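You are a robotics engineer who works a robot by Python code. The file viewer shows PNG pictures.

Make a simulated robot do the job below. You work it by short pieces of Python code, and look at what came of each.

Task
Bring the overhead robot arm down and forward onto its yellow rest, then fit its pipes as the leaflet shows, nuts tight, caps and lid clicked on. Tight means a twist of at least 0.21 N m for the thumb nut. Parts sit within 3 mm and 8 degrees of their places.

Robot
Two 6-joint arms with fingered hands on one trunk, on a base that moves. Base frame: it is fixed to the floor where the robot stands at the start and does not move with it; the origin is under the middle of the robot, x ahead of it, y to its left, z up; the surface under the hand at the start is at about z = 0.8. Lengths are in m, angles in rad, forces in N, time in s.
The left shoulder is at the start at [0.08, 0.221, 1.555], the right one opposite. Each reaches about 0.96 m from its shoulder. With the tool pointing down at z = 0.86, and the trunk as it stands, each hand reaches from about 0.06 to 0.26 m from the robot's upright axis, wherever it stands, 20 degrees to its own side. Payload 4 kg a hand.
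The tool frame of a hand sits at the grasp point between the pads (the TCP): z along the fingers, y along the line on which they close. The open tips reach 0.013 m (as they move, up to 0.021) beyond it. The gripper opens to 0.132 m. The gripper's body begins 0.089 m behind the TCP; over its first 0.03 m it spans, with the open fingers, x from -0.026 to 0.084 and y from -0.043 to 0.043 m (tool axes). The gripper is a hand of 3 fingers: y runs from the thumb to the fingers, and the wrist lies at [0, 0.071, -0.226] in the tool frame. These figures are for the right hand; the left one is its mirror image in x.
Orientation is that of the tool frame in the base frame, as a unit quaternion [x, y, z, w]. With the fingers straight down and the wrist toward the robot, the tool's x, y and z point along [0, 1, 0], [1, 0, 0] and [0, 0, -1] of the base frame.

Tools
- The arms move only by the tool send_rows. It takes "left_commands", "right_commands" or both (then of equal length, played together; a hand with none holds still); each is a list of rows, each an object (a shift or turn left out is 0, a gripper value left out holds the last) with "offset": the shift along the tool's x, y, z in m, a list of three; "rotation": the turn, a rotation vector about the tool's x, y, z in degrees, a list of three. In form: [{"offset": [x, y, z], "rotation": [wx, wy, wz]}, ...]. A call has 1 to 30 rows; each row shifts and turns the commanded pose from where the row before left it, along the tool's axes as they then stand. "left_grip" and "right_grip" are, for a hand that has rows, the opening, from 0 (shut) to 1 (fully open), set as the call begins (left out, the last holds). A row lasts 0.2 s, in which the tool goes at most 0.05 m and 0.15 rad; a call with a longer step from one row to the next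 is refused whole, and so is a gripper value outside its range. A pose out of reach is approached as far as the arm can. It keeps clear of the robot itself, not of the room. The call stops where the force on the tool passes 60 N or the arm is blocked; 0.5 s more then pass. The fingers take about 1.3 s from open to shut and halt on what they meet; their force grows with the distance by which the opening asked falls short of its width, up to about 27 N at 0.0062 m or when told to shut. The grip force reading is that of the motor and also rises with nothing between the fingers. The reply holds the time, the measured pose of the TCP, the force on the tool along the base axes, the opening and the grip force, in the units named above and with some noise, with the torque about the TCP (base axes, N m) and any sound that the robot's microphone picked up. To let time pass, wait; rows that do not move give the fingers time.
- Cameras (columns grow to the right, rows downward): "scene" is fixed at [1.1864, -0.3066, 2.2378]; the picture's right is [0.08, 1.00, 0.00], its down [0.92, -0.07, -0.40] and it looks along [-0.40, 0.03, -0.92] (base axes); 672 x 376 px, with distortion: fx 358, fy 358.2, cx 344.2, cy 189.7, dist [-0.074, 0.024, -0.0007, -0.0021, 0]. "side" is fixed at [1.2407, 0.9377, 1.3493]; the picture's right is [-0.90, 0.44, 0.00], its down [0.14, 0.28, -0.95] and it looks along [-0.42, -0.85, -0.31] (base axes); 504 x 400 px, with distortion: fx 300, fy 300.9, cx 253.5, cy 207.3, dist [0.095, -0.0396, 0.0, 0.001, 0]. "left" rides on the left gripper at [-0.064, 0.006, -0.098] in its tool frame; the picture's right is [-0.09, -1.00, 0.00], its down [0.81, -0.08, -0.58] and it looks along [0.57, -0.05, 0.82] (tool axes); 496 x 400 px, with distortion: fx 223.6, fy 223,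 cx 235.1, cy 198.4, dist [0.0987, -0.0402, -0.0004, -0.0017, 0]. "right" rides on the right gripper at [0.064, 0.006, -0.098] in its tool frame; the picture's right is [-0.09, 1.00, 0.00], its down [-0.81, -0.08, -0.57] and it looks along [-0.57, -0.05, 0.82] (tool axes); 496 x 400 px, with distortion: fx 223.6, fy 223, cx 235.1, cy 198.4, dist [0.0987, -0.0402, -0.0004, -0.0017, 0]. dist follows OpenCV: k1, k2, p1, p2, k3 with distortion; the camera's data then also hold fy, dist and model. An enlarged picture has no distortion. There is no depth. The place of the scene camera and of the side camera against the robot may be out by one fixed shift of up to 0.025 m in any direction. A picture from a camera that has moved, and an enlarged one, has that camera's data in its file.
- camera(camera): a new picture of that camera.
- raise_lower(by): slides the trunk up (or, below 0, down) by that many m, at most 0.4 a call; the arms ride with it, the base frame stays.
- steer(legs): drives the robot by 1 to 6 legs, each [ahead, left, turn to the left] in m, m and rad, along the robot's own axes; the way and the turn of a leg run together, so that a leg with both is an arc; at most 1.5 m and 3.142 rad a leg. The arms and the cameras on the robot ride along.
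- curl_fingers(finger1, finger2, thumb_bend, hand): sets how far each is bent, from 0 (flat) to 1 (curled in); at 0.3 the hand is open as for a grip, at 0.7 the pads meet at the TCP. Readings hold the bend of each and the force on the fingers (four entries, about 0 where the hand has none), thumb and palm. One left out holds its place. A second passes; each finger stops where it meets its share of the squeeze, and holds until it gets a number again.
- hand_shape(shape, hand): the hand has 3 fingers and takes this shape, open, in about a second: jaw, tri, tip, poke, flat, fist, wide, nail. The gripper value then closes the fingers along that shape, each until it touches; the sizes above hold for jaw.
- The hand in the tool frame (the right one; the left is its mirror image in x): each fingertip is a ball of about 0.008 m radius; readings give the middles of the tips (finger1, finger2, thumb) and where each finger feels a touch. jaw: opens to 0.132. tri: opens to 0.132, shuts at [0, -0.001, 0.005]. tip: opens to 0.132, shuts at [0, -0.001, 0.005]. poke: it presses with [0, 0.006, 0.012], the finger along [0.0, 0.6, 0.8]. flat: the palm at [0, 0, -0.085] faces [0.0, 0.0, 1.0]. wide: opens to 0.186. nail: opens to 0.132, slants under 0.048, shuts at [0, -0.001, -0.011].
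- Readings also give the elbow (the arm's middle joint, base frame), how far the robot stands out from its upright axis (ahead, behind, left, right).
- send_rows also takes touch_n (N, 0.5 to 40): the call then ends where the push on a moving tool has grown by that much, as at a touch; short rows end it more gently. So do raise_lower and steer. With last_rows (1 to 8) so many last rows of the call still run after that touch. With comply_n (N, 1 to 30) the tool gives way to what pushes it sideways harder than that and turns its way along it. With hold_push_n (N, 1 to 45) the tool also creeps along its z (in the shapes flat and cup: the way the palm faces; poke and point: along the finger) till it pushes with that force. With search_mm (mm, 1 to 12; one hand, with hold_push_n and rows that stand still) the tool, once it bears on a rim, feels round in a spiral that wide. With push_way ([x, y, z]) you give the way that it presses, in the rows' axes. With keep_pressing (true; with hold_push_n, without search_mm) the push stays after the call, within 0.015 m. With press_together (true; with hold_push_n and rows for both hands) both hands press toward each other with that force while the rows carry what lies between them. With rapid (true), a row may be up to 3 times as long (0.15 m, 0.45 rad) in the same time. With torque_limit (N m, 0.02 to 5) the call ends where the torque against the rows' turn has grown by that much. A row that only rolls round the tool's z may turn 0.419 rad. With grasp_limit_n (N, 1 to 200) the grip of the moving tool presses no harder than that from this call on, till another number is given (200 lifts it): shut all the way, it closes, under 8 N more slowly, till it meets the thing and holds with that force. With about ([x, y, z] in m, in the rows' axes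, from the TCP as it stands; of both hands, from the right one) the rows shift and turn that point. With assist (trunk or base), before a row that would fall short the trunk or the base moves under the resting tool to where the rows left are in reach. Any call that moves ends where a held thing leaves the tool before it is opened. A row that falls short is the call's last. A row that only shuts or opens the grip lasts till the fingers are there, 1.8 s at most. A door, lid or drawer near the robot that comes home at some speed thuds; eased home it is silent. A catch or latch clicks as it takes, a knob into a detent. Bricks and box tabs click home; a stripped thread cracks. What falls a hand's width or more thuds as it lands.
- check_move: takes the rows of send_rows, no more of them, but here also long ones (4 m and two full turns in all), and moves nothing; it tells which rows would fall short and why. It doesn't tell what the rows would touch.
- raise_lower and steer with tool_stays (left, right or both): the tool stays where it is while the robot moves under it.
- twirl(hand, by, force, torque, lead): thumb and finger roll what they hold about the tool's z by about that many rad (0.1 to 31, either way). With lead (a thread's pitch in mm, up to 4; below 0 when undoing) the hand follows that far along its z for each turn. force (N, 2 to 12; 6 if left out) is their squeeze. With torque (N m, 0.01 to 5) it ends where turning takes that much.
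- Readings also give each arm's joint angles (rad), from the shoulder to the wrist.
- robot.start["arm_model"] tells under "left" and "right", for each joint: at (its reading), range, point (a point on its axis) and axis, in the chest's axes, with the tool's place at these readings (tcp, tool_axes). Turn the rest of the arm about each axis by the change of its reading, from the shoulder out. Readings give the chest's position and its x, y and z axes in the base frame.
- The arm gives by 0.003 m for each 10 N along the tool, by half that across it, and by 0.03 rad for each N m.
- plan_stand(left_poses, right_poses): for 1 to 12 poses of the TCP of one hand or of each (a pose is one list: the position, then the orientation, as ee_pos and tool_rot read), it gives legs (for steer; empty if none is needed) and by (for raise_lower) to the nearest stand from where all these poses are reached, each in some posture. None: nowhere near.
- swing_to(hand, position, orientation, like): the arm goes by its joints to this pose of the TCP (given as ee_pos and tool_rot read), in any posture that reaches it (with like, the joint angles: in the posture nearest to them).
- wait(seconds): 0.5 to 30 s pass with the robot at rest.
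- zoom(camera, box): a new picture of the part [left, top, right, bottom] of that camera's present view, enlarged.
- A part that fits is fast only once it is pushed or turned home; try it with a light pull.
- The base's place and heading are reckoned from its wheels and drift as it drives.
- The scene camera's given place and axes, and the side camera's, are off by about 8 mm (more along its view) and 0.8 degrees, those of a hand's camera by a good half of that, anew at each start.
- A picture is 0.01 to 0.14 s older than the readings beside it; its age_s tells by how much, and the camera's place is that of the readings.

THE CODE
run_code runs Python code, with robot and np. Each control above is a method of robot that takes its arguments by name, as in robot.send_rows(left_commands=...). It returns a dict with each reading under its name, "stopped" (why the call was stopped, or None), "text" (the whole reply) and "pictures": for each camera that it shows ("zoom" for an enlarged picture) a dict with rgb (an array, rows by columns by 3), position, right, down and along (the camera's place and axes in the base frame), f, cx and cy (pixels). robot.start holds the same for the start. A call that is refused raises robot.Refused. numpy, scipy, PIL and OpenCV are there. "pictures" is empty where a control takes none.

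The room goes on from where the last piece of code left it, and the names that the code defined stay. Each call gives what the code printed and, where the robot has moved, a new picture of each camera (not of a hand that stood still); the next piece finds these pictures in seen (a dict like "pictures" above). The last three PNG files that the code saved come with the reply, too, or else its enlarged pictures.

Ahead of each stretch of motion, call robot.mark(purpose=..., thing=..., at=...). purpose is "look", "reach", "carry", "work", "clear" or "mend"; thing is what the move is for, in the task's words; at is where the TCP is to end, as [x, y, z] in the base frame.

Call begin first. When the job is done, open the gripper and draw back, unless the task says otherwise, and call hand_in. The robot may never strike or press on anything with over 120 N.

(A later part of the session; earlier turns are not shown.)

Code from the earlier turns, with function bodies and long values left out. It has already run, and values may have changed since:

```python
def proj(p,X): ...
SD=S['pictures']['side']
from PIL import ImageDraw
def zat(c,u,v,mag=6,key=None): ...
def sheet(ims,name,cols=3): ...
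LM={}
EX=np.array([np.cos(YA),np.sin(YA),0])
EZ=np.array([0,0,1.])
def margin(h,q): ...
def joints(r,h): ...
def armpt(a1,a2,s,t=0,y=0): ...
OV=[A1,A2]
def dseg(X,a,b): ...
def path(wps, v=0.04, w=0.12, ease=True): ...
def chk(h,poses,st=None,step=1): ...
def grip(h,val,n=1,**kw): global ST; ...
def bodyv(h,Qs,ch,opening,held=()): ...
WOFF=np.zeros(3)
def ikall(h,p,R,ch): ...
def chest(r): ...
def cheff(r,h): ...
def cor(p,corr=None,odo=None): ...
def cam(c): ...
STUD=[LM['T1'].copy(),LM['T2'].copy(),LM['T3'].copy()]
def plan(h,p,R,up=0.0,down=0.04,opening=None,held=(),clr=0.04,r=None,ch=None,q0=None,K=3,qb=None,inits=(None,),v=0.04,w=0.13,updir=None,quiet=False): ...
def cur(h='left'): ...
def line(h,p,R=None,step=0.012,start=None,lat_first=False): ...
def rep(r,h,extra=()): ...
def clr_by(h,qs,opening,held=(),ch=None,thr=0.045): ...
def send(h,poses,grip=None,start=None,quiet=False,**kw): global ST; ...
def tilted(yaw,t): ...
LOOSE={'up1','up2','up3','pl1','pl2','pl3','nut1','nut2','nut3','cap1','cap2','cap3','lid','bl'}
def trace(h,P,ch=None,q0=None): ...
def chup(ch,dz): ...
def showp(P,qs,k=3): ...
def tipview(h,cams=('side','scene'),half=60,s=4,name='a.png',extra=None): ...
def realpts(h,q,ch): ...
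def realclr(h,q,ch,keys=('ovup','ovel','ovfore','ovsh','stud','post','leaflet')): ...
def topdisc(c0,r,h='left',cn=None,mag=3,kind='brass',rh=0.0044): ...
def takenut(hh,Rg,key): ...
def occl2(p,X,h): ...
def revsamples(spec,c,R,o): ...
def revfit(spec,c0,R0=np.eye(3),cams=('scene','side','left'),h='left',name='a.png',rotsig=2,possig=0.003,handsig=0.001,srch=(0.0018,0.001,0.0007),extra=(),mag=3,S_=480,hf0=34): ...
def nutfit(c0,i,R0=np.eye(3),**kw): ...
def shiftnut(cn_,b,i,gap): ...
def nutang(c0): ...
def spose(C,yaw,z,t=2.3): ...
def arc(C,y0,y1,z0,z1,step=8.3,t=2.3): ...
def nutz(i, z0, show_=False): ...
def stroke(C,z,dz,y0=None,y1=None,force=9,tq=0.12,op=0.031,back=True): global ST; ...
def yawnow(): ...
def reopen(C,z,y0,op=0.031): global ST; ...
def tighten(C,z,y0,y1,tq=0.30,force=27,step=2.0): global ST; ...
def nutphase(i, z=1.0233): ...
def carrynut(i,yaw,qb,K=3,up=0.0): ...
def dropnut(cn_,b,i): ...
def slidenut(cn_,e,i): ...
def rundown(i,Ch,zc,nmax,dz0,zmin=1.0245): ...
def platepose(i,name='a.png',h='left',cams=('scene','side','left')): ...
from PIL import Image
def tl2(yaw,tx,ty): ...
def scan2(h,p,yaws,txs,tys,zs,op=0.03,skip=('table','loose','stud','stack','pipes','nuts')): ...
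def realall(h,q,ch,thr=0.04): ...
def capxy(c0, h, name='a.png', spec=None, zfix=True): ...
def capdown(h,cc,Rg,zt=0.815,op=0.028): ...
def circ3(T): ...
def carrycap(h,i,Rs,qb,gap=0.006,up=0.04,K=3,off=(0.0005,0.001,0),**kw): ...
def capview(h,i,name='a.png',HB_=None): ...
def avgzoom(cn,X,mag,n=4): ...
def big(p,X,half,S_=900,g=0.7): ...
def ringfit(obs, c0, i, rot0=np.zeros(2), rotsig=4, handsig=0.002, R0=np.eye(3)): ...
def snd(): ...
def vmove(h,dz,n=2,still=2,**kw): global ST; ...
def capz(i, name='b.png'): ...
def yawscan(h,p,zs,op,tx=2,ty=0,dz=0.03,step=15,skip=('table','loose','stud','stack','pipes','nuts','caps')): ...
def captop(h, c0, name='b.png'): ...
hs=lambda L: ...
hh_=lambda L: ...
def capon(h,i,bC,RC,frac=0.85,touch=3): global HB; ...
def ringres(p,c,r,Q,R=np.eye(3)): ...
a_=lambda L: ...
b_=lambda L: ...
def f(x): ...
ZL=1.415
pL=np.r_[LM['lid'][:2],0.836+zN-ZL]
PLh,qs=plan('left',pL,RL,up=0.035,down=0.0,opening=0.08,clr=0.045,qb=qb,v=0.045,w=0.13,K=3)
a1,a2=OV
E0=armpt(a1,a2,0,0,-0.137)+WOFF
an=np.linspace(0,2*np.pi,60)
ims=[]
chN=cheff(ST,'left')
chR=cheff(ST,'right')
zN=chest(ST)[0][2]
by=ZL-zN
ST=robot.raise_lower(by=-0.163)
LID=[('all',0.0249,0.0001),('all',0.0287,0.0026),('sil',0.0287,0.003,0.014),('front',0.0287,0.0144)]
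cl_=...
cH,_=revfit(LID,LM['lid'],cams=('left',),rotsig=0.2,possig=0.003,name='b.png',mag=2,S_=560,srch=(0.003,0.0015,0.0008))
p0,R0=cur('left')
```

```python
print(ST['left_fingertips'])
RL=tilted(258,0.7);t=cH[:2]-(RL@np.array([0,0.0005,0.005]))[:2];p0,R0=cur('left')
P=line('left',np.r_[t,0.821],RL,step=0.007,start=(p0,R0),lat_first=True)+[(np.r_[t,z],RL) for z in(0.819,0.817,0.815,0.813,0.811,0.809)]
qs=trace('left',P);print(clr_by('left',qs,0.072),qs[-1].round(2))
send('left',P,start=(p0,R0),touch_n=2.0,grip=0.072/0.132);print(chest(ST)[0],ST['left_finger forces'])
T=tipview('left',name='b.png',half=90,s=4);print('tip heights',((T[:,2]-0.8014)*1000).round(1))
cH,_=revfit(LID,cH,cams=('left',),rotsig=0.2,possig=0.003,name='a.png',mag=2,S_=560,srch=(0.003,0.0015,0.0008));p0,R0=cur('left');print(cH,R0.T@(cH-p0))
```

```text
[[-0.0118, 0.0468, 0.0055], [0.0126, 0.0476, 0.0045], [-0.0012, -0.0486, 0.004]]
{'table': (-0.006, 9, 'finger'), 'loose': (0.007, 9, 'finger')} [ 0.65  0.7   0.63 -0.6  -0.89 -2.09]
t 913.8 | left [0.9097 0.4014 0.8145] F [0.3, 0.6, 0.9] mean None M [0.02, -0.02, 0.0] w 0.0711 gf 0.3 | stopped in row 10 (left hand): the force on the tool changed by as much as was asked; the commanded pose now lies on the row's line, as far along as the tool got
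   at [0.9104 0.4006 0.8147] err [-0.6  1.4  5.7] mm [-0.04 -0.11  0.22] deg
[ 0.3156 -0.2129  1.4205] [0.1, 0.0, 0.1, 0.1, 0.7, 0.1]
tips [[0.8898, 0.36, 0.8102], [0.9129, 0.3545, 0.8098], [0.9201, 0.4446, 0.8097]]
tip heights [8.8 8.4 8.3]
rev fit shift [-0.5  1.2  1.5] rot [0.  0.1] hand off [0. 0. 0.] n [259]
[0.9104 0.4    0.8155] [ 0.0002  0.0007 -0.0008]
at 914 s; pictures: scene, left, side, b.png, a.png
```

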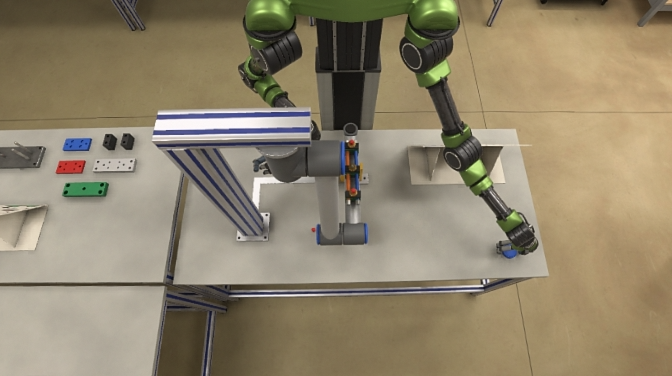

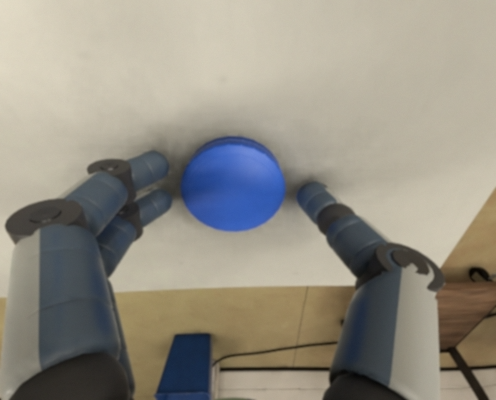

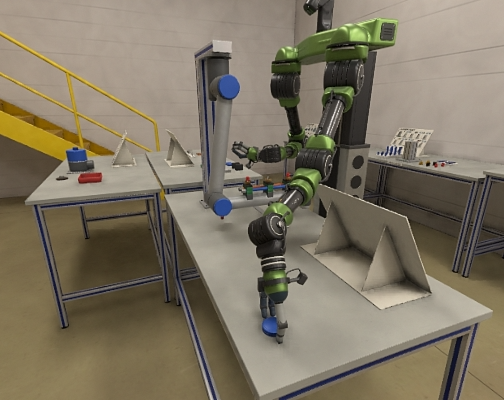

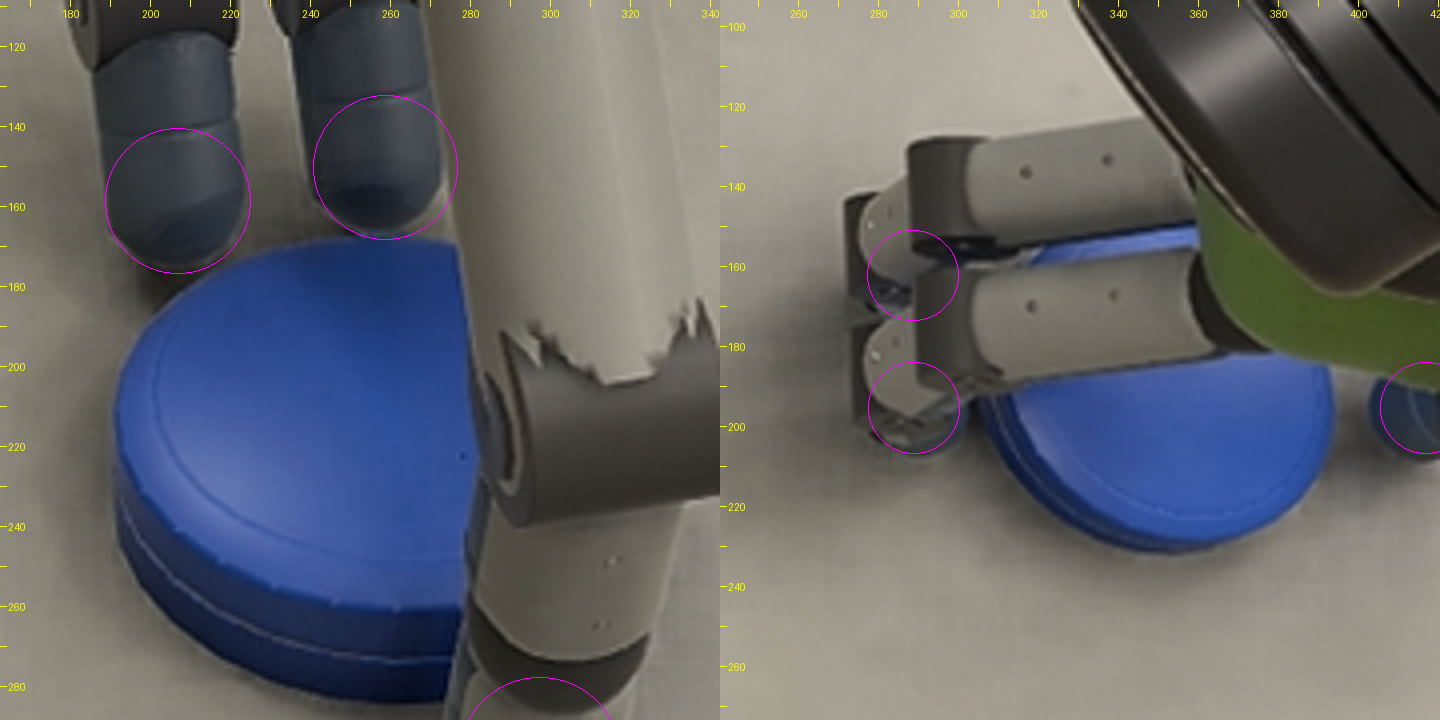

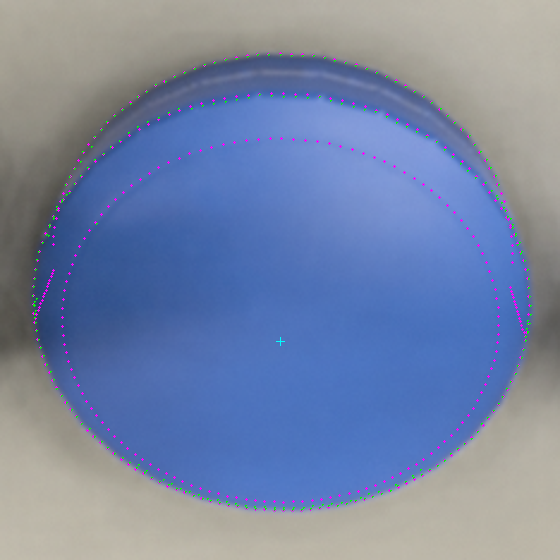

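```python
grip('left',0,n=2,grasp_limit_n=14);print(ST.get('left_touch'));print(circ3(ST['left_touch']),circ3(ST['left_fingertips']))
cH,RH=revfit(LID,cH,cams=('scene','side','left'),rotsig=3,possig=0.003,name='a.png',mag=2,S_=560,handsig=0.002);p0,R0=cur('left');print(cH,RH[:,2],R0.T@(cH-p0))
```

```text
t 915.4 | left [0.9095 0.4013 0.8143] F [-0.3, 0.7, 0.8] mean [0.05, 0.29, 0.93] M [-0.05, 0.01, 0.01] w 0.0509 gf 14.2 ('finger forces', [6.5, 6.5, 0.0, 0.1, 12.9, 0.1]) ('fingertips', [[-0.0117, 0.0326, 0.0054], [0.0114, 0.0335, 0.0053], [0.0004, -0.0337, 0.0037]]) | 
[[-0.0088, 0.0269, 0.0051], [0.0097, 0.028, 0.0051], [0.0001, -0.0275, 0.0042]]
(array([0.002 , 0.0007]), np.float64(0.028311471868307382)) (array([0.0011, 0.0007]), np.float64(0.03439126167864071))
rev fit shift [ 1.2 -1.2  1.3] rot [0.8 0.3] hand off [-1.5  1.  -0.8] n [182, 195, 224]
[0.9116 0.3988 0.8168] [ 0.0047 -0.0141  0.9999] [ 0.0018  0.0013 -0.0021]
at 915 s; pictures: scene, left, side, a.png
```

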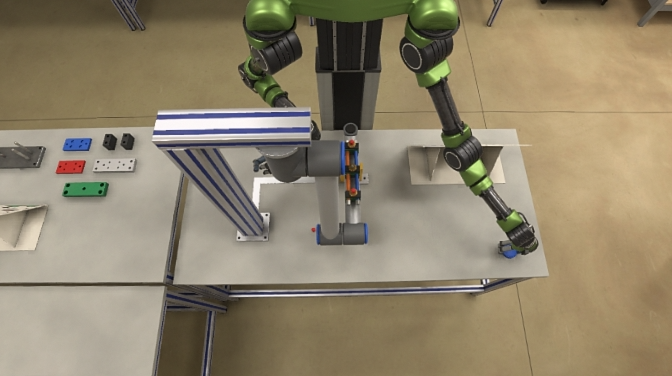

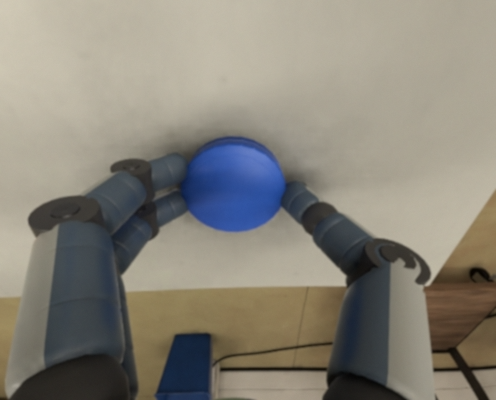

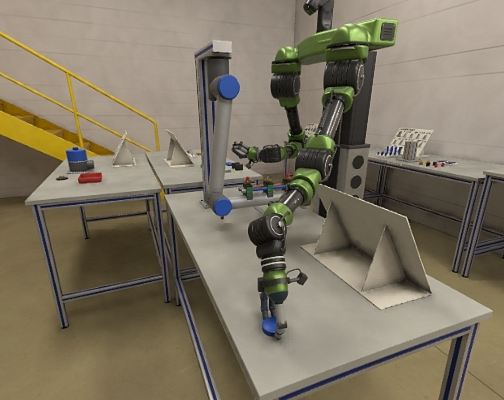

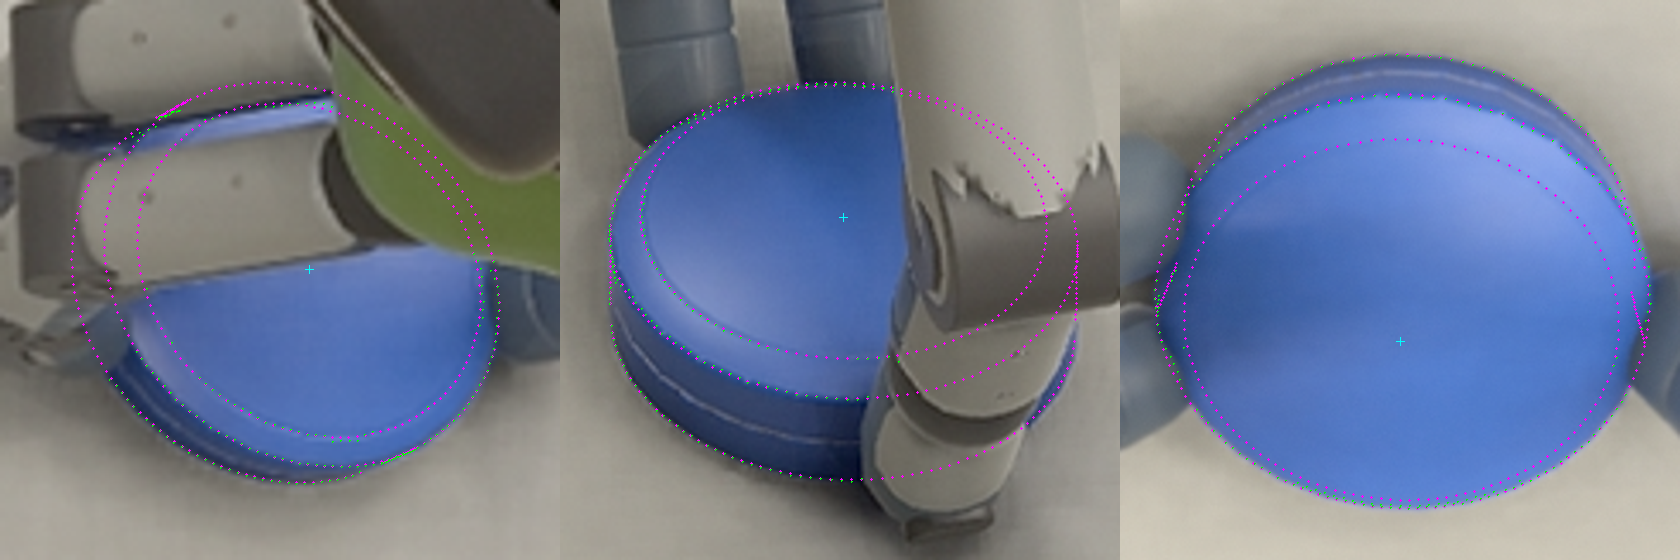

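```python
LOOSE.discard('lid');HLID=R0.T@(cH-p0)
robot.mark(purpose='carry',thing='blue lid',at=[0.73,0.24,1.0])
ST=robot.raise_lower(by=0.163);rep(ST,'left',('finger forces','touch'));print(chest(ST)[0],cur('left')[0],cur('right')[0],snd())
HL=[((0,0,0.006),0.03)]
chN=cheff(ST,'left');chR=cheff(ST,'right');zN=chest(ST)[0][2]
o=cor(SD)['position']
def sight(h,q,X,op,held=()):
    B,r,n,_,_=bodyv(h,np.array([q]),cheff(ST,h),op,held);return (dseg(B[0],o,X)-r).min()
for pw in([0.73,0.24,1.0],[0.72,0.20,1.0],[0.70,0.16,1.02],[0.75,0.26,0.99],[0.76,0.30,0.99]):
    for yw in(220,240,258):
        Rw=tilted(yw,0.7)
        for q in ikall('left',np.array(pw),Rw,chN):
            if q[4]<0:print(pw,yw,round(sight('left',q,STUD[1],0.057,HL),3),clr_by('left',[q],0.057,HL,thr=0.07),q.round(2))
```

```text
t 917.8 | left [0.9102 0.4004 0.9762] F [0.4, 0.5, -0.1] mean None M [-0.02, 0.03, -0.01] w 0.0505 gf 14.1 ('finger forces', [6.8, 6.7, 0.1, 0.1, 13.3, 0.0]) ('touch', [[-0.0088, 0.0271, 0.0047], [0.0085, 0.028, 0.0056], [-0.0005, -0.0272, 0.0039]]) | 
[ 0.3153 -0.2122  1.5836] [0.9103 0.3996 0.9764] [ 0.6321 -0.5495  1.2836] []
[0.73, 0.24, 1.0] 240 0.061 {} [ 0.61 -0.11  1.86 -0.34 -1.15 -2.6 ]
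[0.73, 0.24, 1.0] 258 0.056 {} [ 0.56 -0.07  1.82 -0.52 -1.3  -2.26]
[0.72, 0.2, 1.0] 220 0.055 {} [ 0.59 -0.21  1.95 -0.12 -1.07 -2.95]
[0.72, 0.2, 1.0] 240 0.053 {} [ 0.52 -0.18  1.93 -0.39 -1.17 -2.51]
[0.72, 0.2, 1.0] 258 0.048 {} [ 0.47 -0.14  1.89 -0.56 -1.34 -2.17]
[0.7, 0.16, 1.02] 220 0.05 {'column': (0.042, 0, 'elbow')} [ 0.49 -0.3   2.08 -0.19 -1.12 -2.86]
[0.7, 0.16, 1.02] 240 0.056 {'column': (0.051, 0, 'elbow')} [ 0.42 -0.27  2.06 -0.44 -1.26 -2.43]
[0.7, 0.16, 1.02] 258 0.053 {'column': (0.067, 0, 'elbow')} [ 0.37 -0.23  2.02 -0.59 -1.44 -2.12]
[0.75, 0.26, 0.99] 240 0.052 {} [ 0.63 -0.04  1.75 -0.33 -1.11 -2.61]
[0.75, 0.26, 0.99] 258 0.042 {} [ 0.58 -0.    1.71 -0.52 -1.26 -2.26]
[0.76, 0.3, 0.99] 240 0.06 {} [ 0.7   0.04  1.66 -0.29 -1.08 -2.68]
[0.76, 0.3, 0.99] 258 0.042 {} [ 0.65  0.08  1.62 -0.49 -1.21 -2.32]
at 918 s; pictures: scene, right, left, side
```

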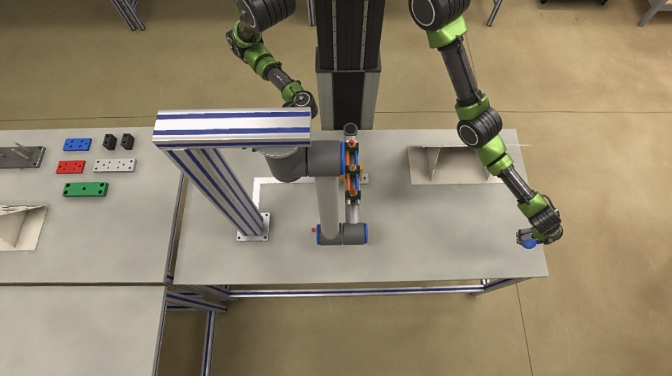

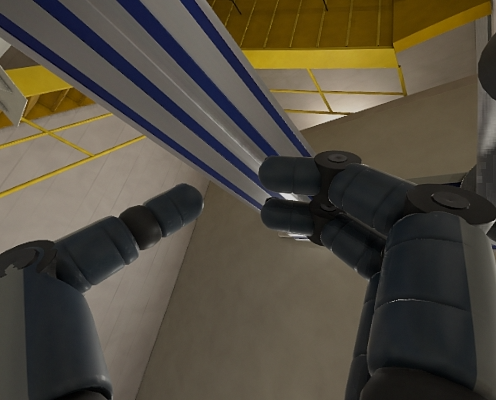

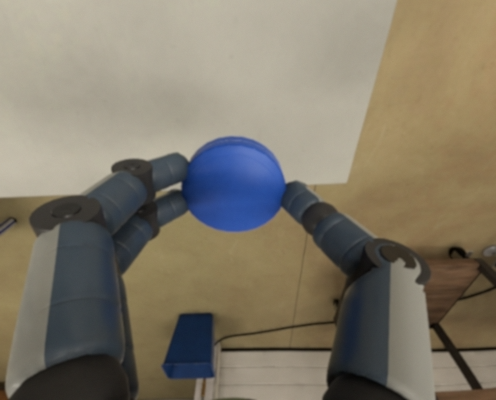

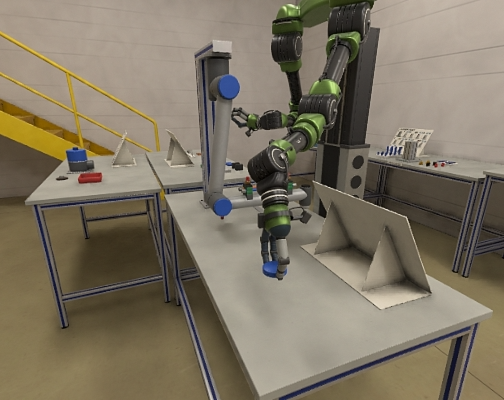

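```python
p0,R0=cur('left');pw=np.array([0.735,0.225,1.0]);Rw=tilted(242,0.7)
P=path([(p0,R0),(pw,Rw)],v=0.035,w=0.1);qs=trace('left',P);cl=clr_by('left',qs,0.057,HL,thr=0.06);print(cl,len(P),min(margin('left',q).min() for q in qs),sight('left',qs[-1],STUD[1],0.057,HL));t=chk('left',P);print(t)
assert not cl and 'every row' in t
send('left',P,start=(p0,R0));print(ST['left_finger forces'],ST['left_touch'],chest(ST)[0])
R1c=tl2(156,2,-6.5);HCr=np.array([0.0,0.003,0.005]);pg=np.r_[(LM['cap1']-R1c@HCr)[:2],0.836]
chR=cheff(ST,'right');qb=[q for q in ikall('right',pg,R1c,chR) if q[4]<0][0]
print(clr_by('right',[joints(ST,'right')],0.132,thr=0.08))
for K in(3,4):
    P,qs=plan('right',pg,R1c,up=0,down=0,opening=0.04,clr=0.045,qb=qb,v=0.04,w=0.13,K=K)
    print(clr_by('right',qs,0.04,thr=0.05));showp(P,qs,1)
```

```text
{} 9 0.4882765118938064 0.04987098071715478
every row is in reach
t 920.2 | left [0.7331 0.2246 1.0022] F [0.6, -0.5, 1.4] mean None M [-0.03, 0.03, 0.0] w 0.0504 gf 14.3 | 
   at [0.7342 0.2244 1.0015] err [-0.8 -0.6  1.5] mm [ 0.25  0.09 -0.38] deg
[6.7, 6.7, 0.0, 0.0, 13.2, 0.1] [[-0.0094, 0.0271, 0.0047], [0.0088, 0.0287, 0.005], [-0.0002, -0.0275, 0.0042]] [ 0.314  -0.2131  1.5836]
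{'post': (0.068, 0, 'finger'), 'ovbase': (0.048, 0, 'finger')}
rows 22 len 0.493 free (0.009, 40, 'palm', 'ovel') all (0.009, 21, 'palm', 'ovel') margin [1.2  0.38 0.2  1.46 0.25 0.74] |j6|min 0.68 qend [-0.22 -0.1   1.35 -0.43 -0.68 -2.26] zmax 1.273
{'table': (0.021, 21, 'finger'), 'post': (0.045, 2, 'finger'), 'ovup': (0.03, 21, 'hand'), 'ovel': (0.009, 21, 'palm'), 'loose': (0.016, 21, 'finger'), 'column': (0.048, 16, 'elbow')}
   [ 0.636 -0.546  1.273] [-0.67 -0.75  2.37 -1.4  -1.76  0.59] tilt 103 yaw 66
   [ 0.644 -0.539  1.254] [-0.66 -0.76  2.35 -1.38 -1.71  0.5 ] tilt 99 yaw 67
   [ 0.652 -0.531  1.235] [-0.64 -0.77  2.33 -1.36 -1.65  0.4 ] tilt 94 yaw 68
   [ 0.658 -0.523  1.214] [-0.63 -0.77  2.32 -1.34 -1.59  0.3 ] tilt 90 yaw 69
   [ 0.663 -0.515  1.193] [-0.61 -0.78  2.3  -1.32 -1.53  0.19] tilt 85 yaw 71
   [ 0.668 -0.507  1.171] [-0.58 -0.77  2.28 -1.3  -1.46  0.08] tilt 80 yaw 74
   [ 0.673 -0.498  1.148] [-0.55 -0.76  2.25 -1.28 -1.39 -0.04] tilt 74 yaw 77
   [ 0.679 -0.489  1.126] [-0.51 -0.74  2.22 -1.25 -1.32 -0.17] tilt 69 yaw 80
   [ 0.686 -0.481  1.104] [-0.46 -0.72  2.2  -1.22 -1.24 -0.31] tilt 64 yaw 84
   [ 0.692 -0.473  1.082] [-0.42 -0.69  2.16 -1.19 -1.17 -0.46] tilt 59 yaw 88
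   [ 0.698 -0.465  1.06 ] [-0.37 -0.66  2.13 -1.14 -1.09 -0.61] tilt 54 yaw 93
   [ 0.703 -0.459  1.038] [-0.33 -0.62  2.09 -1.09 -1.02 -0.77] tilt 48 yaw 98
   [ 0.708 -0.452  1.016] [-0.29 -0.58  2.04 -1.04 -0.96 -0.93] tilt 43 yaw 104
   [ 0.713 -0.446  0.993] [-0.26 -0.54  1.99 -0.97 -0.9  -1.09] tilt 38 yaw 110
   [ 0.718 -0.439  0.971] [-0.23 -0.5   1.93 -0.9  -0.84 -1.26] tilt 33 yaw 116
   [ 0.723 -0.433  0.948] [-0.22 -0.45  1.86 -0.83 -0.8  -1.42] tilt 29 yaw 122
   [ 0.729 -0.426  0.924] [-0.2  -0.39  1.78 -0.76 -0.76 -1.58] tilt 24 yaw 129
   [ 0.736 -0.419  0.901] [-0.2  -0.33  1.69 -0.68 -0.74 -1.74] tilt 19 yaw 135
   [ 0.742 -0.411  0.879] [-0.2  -0.26  1.6  -0.61 -0.72 -1.89] tilt 15 yaw 141
   [ 0.749 -0.402  0.859] [-0.21 -0.2   1.5  -0.54 -0.7  -2.05] tilt 11 yaw 147
   [ 0.756 -0.394  0.842] [-0.22 -0.13  1.39 -0.46 -0.69 -2.2 ] tilt 8 yaw 153
   [ 0.759 -0.391  0.836] [-0.22 -0.1   1.35 -0.43 -0.68 -2.26] tilt 7 yaw 156
   [ 0.759 -0.391  0.836] [-0.22 -0.1   1.35 -0.43 -0.68 -2.26] tilt 7 yaw 156
rows 22 len 0.493 free (0.009, 40, 'palm', 'ovel') all (0.009, 21, 'palm', 'ovel') margin [1.2  0.37 0.2  1.46 0.25 0.74] |j6|min 0.68 qend [-0.22 -0.1   1.35 -0.43 -0.68 -2.26] zmax 1.273
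{'table': (0.021, 21, 'finger'), 'post': (0.045, 2, 'finger'), 'ovup': (0.03, 21, 'hand'), 'ovel': (0.009, 21, 'palm'), 'loose': (0.016, 21, 'finger'), 'column': (0.048, 16, 'elbow')}
   [ 0.636 -0.546  1.273] [-0.67 -0.75  2.37 -1.4  -1.76  0.6 ] tilt 103 yaw 66
   [ 0.644 -0.539  1.254] [-0.66 -0.76  2.35 -1.38 -1.71  0.5 ] tilt 99 yaw 67
   [ 0.651 -0.531  1.234] [-0.64 -0.77  2.33 -1.36 -1.65  0.41] tilt 95 yaw 68
   [ 0.657 -0.524  1.213] [-0.63 -0.78  2.31 -1.34 -1.59  0.31] tilt 90 yaw 69
   [ 0.663 -0.516  1.192] [-0.6  -0.78  2.29 -1.32 -1.52  0.2 ] tilt 85 yaw 71
   [ 0.669 -0.508  1.17 ] [-0.57 -0.77  2.27 -1.3  -1.45  0.08] tilt 80 yaw 74
   [ 0.675 -0.499  1.149] [-0.52 -0.76  2.25 -1.28 -1.37 -0.05] tilt 75 yaw 77
   [ 0.681 -0.491  1.127] [-0.48 -0.74  2.23 -1.25 -1.29 -0.18] tilt 69 yaw 80
   [ 0.687 -0.483  1.106] [-0.44 -0.72  2.2  -1.22 -1.21 -0.32] tilt 64 yaw 84
   [ 0.694 -0.474  1.083] [-0.4  -0.69  2.16 -1.18 -1.14 -0.47] tilt 59 yaw 89
   [ 0.699 -0.466  1.06 ] [-0.36 -0.65  2.13 -1.14 -1.08 -0.62] tilt 54 yaw 93
   [ 0.705 -0.459  1.038] [-0.32 -0.62  2.08 -1.09 -1.01 -0.77] tilt 48 yaw 99
   [ 0.71  -0.451  1.015] [-0.29 -0.58  2.04 -1.03 -0.96 -0.93] tilt 43 yaw 104
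   [ 0.715 -0.444  0.992] [-0.27 -0.54  1.98 -0.97 -0.9  -1.09] tilt 38 yaw 110
   [ 0.719 -0.438  0.97 ] [-0.24 -0.49  1.92 -0.9  -0.85 -1.25] tilt 33 yaw 116
   [ 0.724 -0.432  0.947] [-0.22 -0.44  1.86 -0.83 -0.8  -1.42] tilt 29 yaw 122
   [ 0.729 -0.426  0.924] [-0.21 -0.39  1.78 -0.76 -0.76 -1.58] tilt 24 yaw 129
   [ 0.736 -0.419  0.902] [-0.2  -0.33  1.69 -0.69 -0.73 -1.74] tilt 19 yaw 135
   [ 0.742 -0.411  0.88 ] [-0.2  -0.27  1.6  -0.61 -0.71 -1.89] tilt 15 yaw 141
   [ 0.749 -0.403  0.86 ] [-0.21 -0.2   1.5  -0.54 -0.7  -2.05] tilt 11 yaw 147
   [ 0.756 -0.394  0.842] [-0.22 -0.13  1.39 -0.46 -0.68 -2.2 ] tilt 8 yaw 154
   [ 0.759 -0.391  0.836] [-0.22 -0.1   1.35 -0.43 -0.68 -2.26] tilt 7 yaw 156
   [ 0.759 -0.391  0.836] [-0.22 -0.1   1.35 -0.43 -0.68 -2.26] tilt 7 yaw 156
at 920 s; pictures: scene, left, side
```

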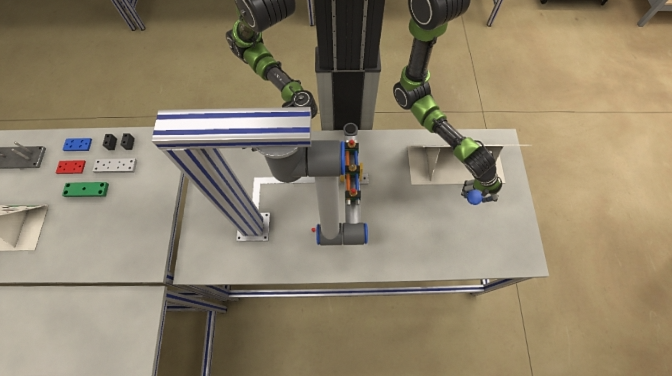

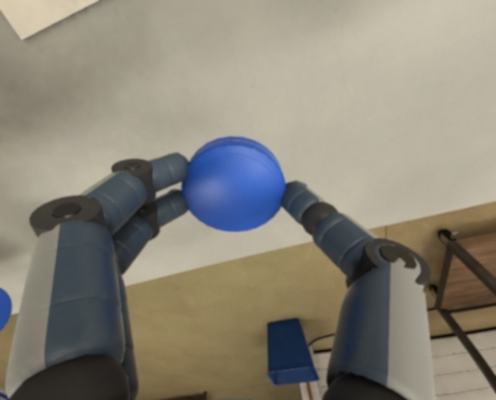

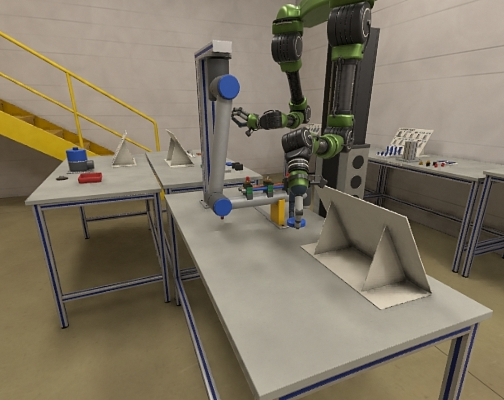

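```python
robot.mark(purpose='reach',thing='red cap',at=[float(pg[0]),float(pg[1]),0.816])
ST=robot.hand_shape(shape='tip',hand='right');rep(ST,'right',('fingertips',))
pg1=pg+[-0.005,-0.010,0.001]
P,qs=plan('right',pg1,R1c,up=0,down=0,opening=0.04,clr=0.045,qb=qb,v=0.04,w=0.13,K=3)
cl=clr_by('right',qs,0.04,thr=0.05);print(cl,clr_by('right',qs[:6],0.132,thr=0.06));t=chk('right',P);print(t)
assert 'every row' in t and min(v[0] for v in cl.values())>0.012
send('right',P,grip=0.032/0.132);print(chest(ST)[0],ST['right_fingertips'],ST['left_finger forces'])
cc=capxy(LM['cap1'],'right');p0,R0=cur('right');print(cc,cc-LM['cap1'],'in tool',R0.T@(cc-p0))
T=tipview('right',name='b.png',half=60,s=5)
```

```text
t 921.1 | right [ 0.6299 -0.5499  1.2825] F [-0.6, -0.2, 0.1] mean None M [-0.01, -0.01, 0.0] w 0.1294 gf 0.0 ('fingertips', [[0.0117, 0.0699, 0.0062], [-0.0117, 0.0703, 0.0062], [0.0005, -0.0732, 0.0036]]) | 
rows 22 len 0.487 free (0.016, 40, 'finger', 'loose') all (0.016, 21, 'finger', 'loose') margin [1.2  0.38 0.2  1.46 0.24 0.7 ] |j6|min 0.67 qend [-0.19 -0.12  1.37 -0.41 -0.67 -2.3 ] zmax 1.273
{'table': (0.022, 21, 'finger'), 'post': (0.045, 2, 'finger'), 'ovup': (0.041, 21, 'hand'), 'ovel': (0.02, 21, 'palm'), 'loose': (0.016, 21, 'finger'), 'column': (0.048, 16, 'elbow')} {'post': (0.029, 5, 'finger'), 'ovbase': (0.047, 0, 'finger')}
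every row is in reach
t 926.1 | right [ 0.7544 -0.4014  0.8353] F [-0.7, 0.2, -0.2] mean None M [0.01, 0.03, 0.01] w 0.0315 gf 0.0 | 
   at [ 0.7557 -0.3988  0.8351] err [ 1.4  1.7 -1.9] mm [ 0.01  0.05 -0.17] deg
[ 0.3145 -0.2136  1.5828] [[0.0122, 0.0239, 0.0047], [-0.012, 0.0232, 0.0057], [0.0002, -0.0245, 0.004]] [6.6, 6.4, 0.1, 0.0, 12.8, 0.1]
rev fit shift [ 1.2  2.9 -0.1] rot [-0. -0.] hand off [0. 0. 0.] n [107]
[ 0.7578 -0.3859  0.8177] [0.0012 0.0028 0.    ] in tool [-0.0106  0.0027  0.0188]
tips [[0.729, -0.3996, 0.8299], [0.7396, -0.3778, 0.8316], [0.778, -0.4086, 0.8302]]
at 926 s; pictures: scene, right, side, a.png, b.png
```

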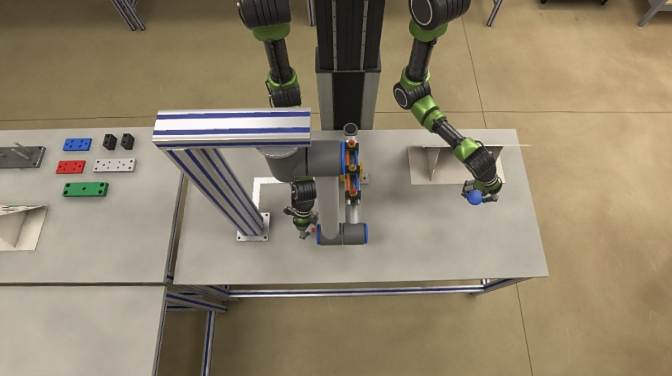

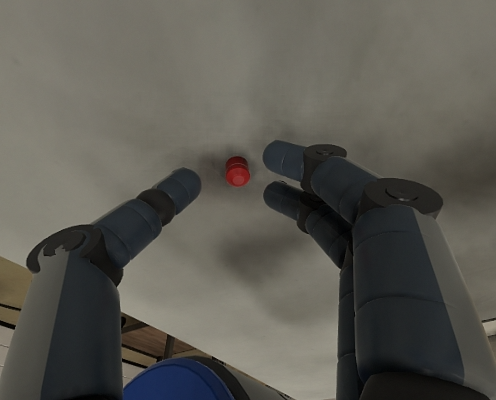

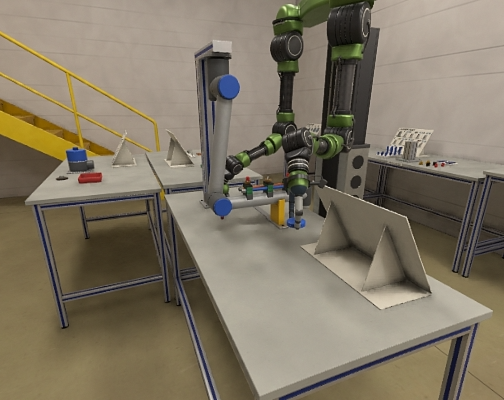

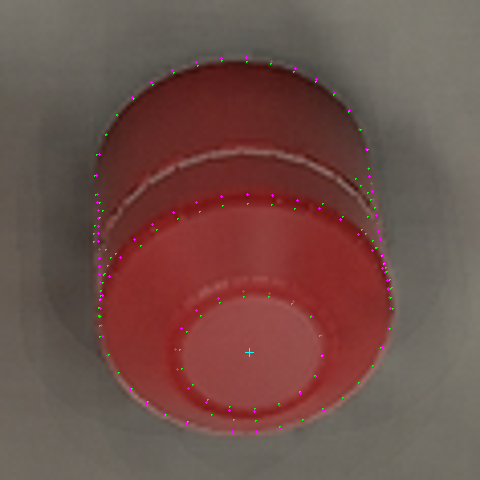

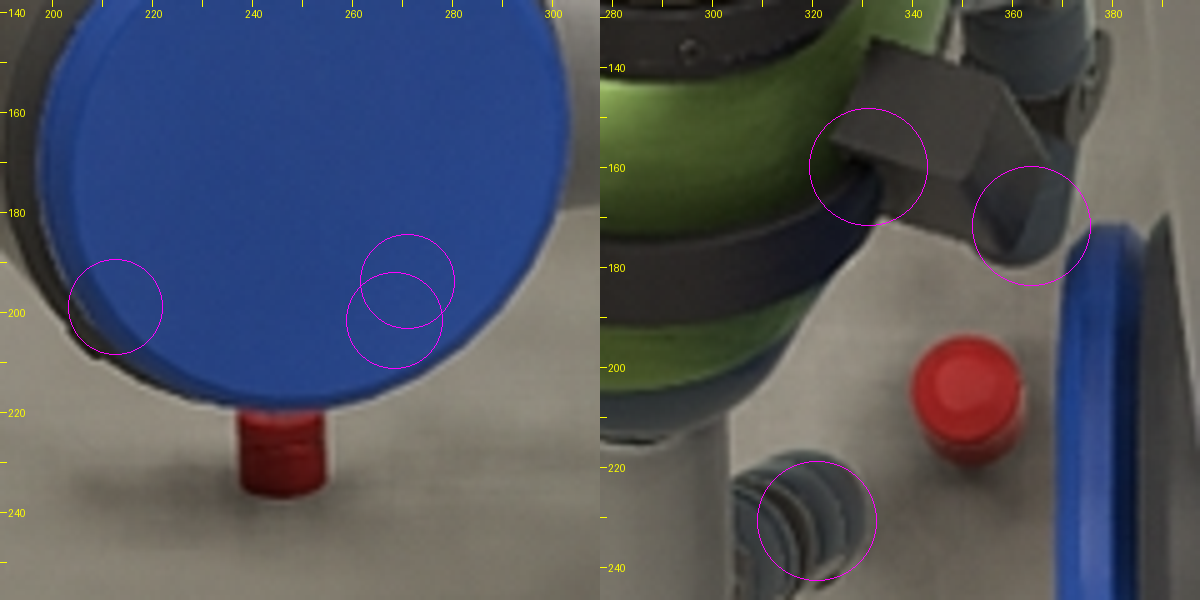

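```python
tgt=LM['cap1']+[0.0013,0.0023,0];R1c=tl2(156,2,-6.0);HC=np.array([0.0,0.003,0.005])
p0,R0=cur('right');t=(tgt-R1c@HC)[:2]
P=line('right',np.r_[t,0.822],R1c,step=0.005,start=(p0,R0),lat_first=True)+[(np.r_[t,z],R1c) for z in(0.820,0.818,0.816,0.814,0.812)]
print(clr_by('right',trace('right',[(a-[0.0013,0.0023,0],b) for a,b in P]),0.032,thr=0.03))
send('right',P,start=(p0,R0),touch_n=2.0);print(ST['right_finger forces'])
cc=capxy(tgt,'right');p1,R1=cur('right');T=tipview('right',name='b.png',half=60,s=5);g=np.r_[cc[:2],T[:,2].mean()];print('cap in tool',R1.T@(g-p1),'tip heights',((T[:,2]-0.8014)*1000).round(1))
m=p1+R1@[0,0.003,0.005];big(avgzoom('right',m,3,1),m,180,1080).save('c.png')
```

```text
{'table': (-0.003, 8, 'finger'), 'ovup': (0.029, 1, 'hand'), 'ovel': (0.006, 6, 'palm'), 'loose': (0.008, 4, 'finger')}
t 928.7 | right [ 0.7609 -0.3904  0.8149] F [-0.3, -0.1, 0.5] mean None M [0.01, -0.03, 0.01] w 0.0322 gf 0.2 | stopped in row 9 (right hand): the force on the tool changed by as much as was asked; the commanded pose now lies on the row's line, as far along as the tool got
   at [ 0.7603 -0.3893  0.8163] err [-0.3 -1.   4.3] mm [ 0.05 -0.04 -0.33] deg
[0.0, 0.0, 0.0, 0.0, 0.1, 0.0]
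rev fit shift [-0.4 -0.1  0.3] rot [-0. -0.] hand off [0. 0. 0.] n [108]
tips [[0.7336, -0.3899, 0.8112], [0.7442, -0.3682, 0.8127], [0.7826, -0.3991, 0.8115]]
cap in tool [-0.001   0.0035  0.0048] tip heights [ 9.8 11.3 10.1]
at 929 s; pictures: scene, right, side, a.png, b.png, c.png
```

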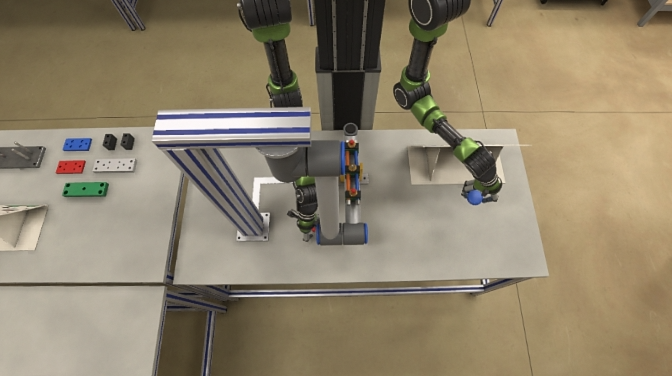

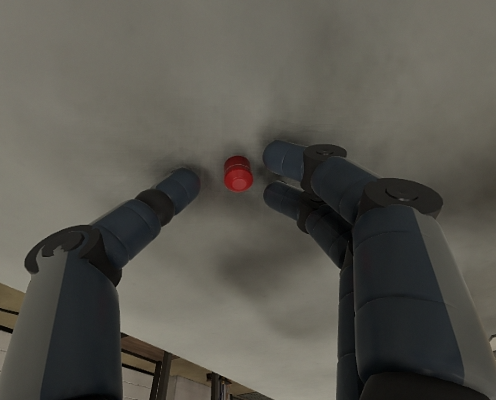

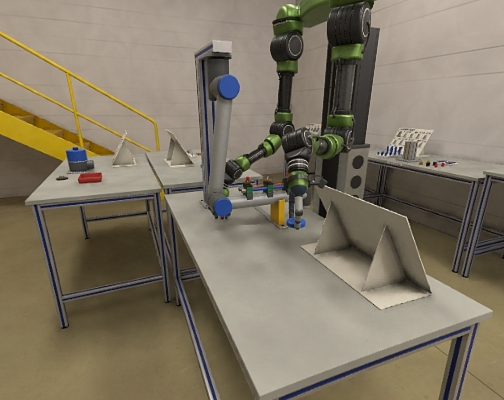

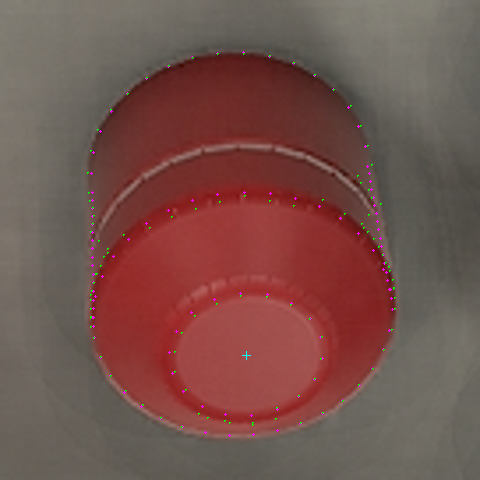

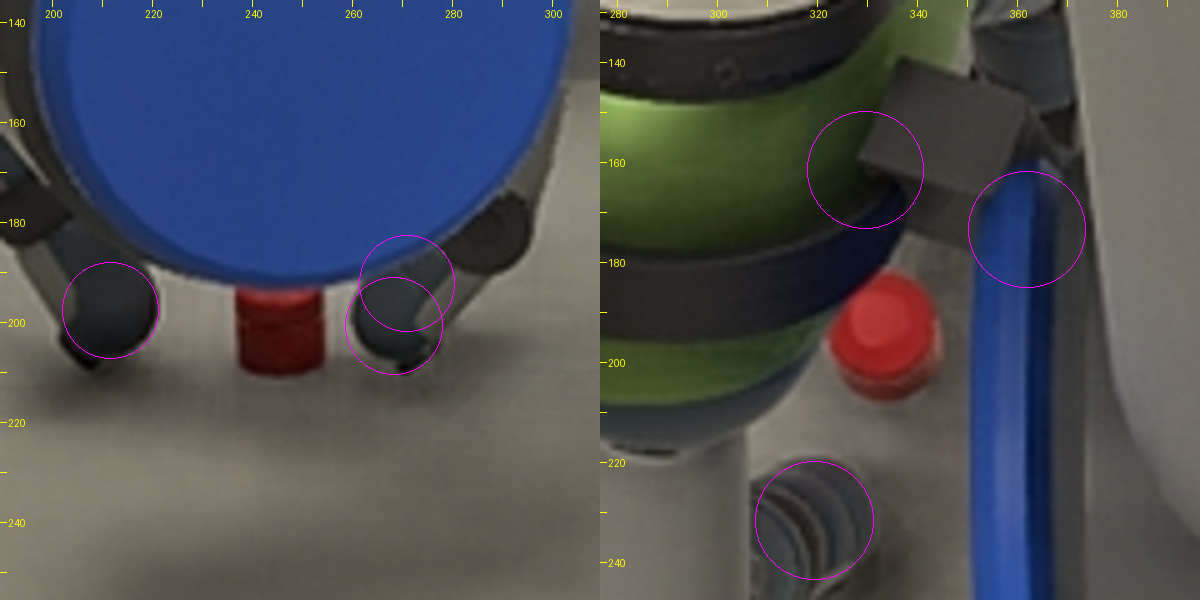

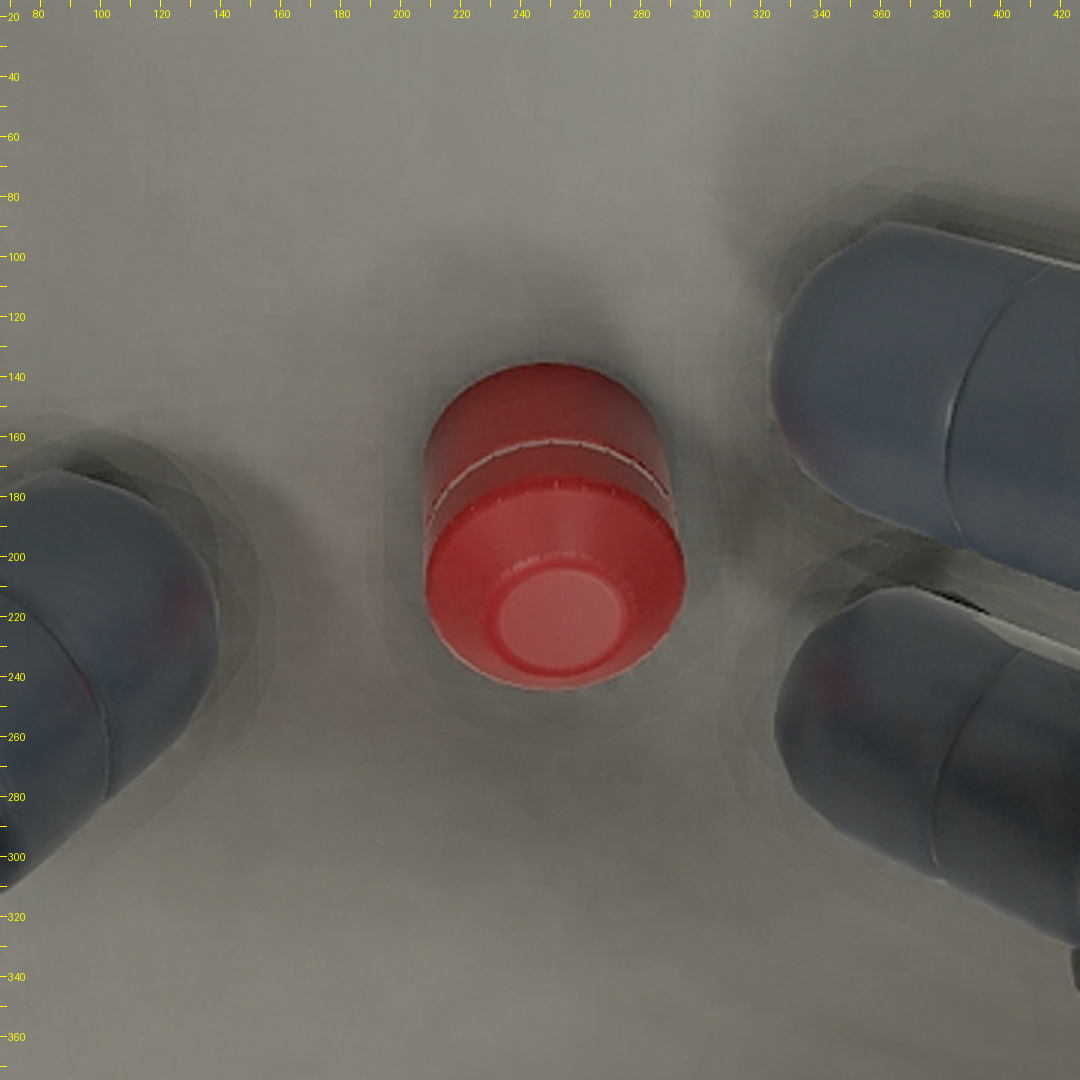

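```python
grip('right',0,n=2,grasp_limit_n=7);print(ST.get('right_touch'))
try:print(circ3(ST['right_touch']),circ3(ST['right_fingertips']))
except Exception as e:print(e)
p1,R1=cur('right');m=p1+R1@[0,0.004,0.005]
sheet([big(avgzoom('side',m,6,2),m,30),big(avgzoom('right',m,4,1),m,150)],'a.png',2)
```

```text
t 930.5 | right [ 0.7607 -0.3905  0.8151] F [0.0, 0.0, -0.4] mean [-0.06, 0.0, 0.05] M [0.0, -0.01, -0.03] w 0.0052 gf 7.0 ('finger forces', [3.4, 3.1, 0.1, 0.0, 6.3, 0.1]) ('fingertips', [[0.0121, 0.0105, 0.0053], [-0.012, 0.0093, 0.0062], [0.0012, -0.0105, 0.0043]]) | 
[[0.0059, 0.0076, 0.0045], [-0.0064, 0.0076, 0.0045], [-0.0007, -0.0032, 0.0036]]
(array([-0.0003,  0.0039]), np.float64(0.007155829985248237)) (array([0.0004, 0.0033]), np.float64(0.013778316394260633))
at 931 s; pictures: scene, right, side, a.png
```

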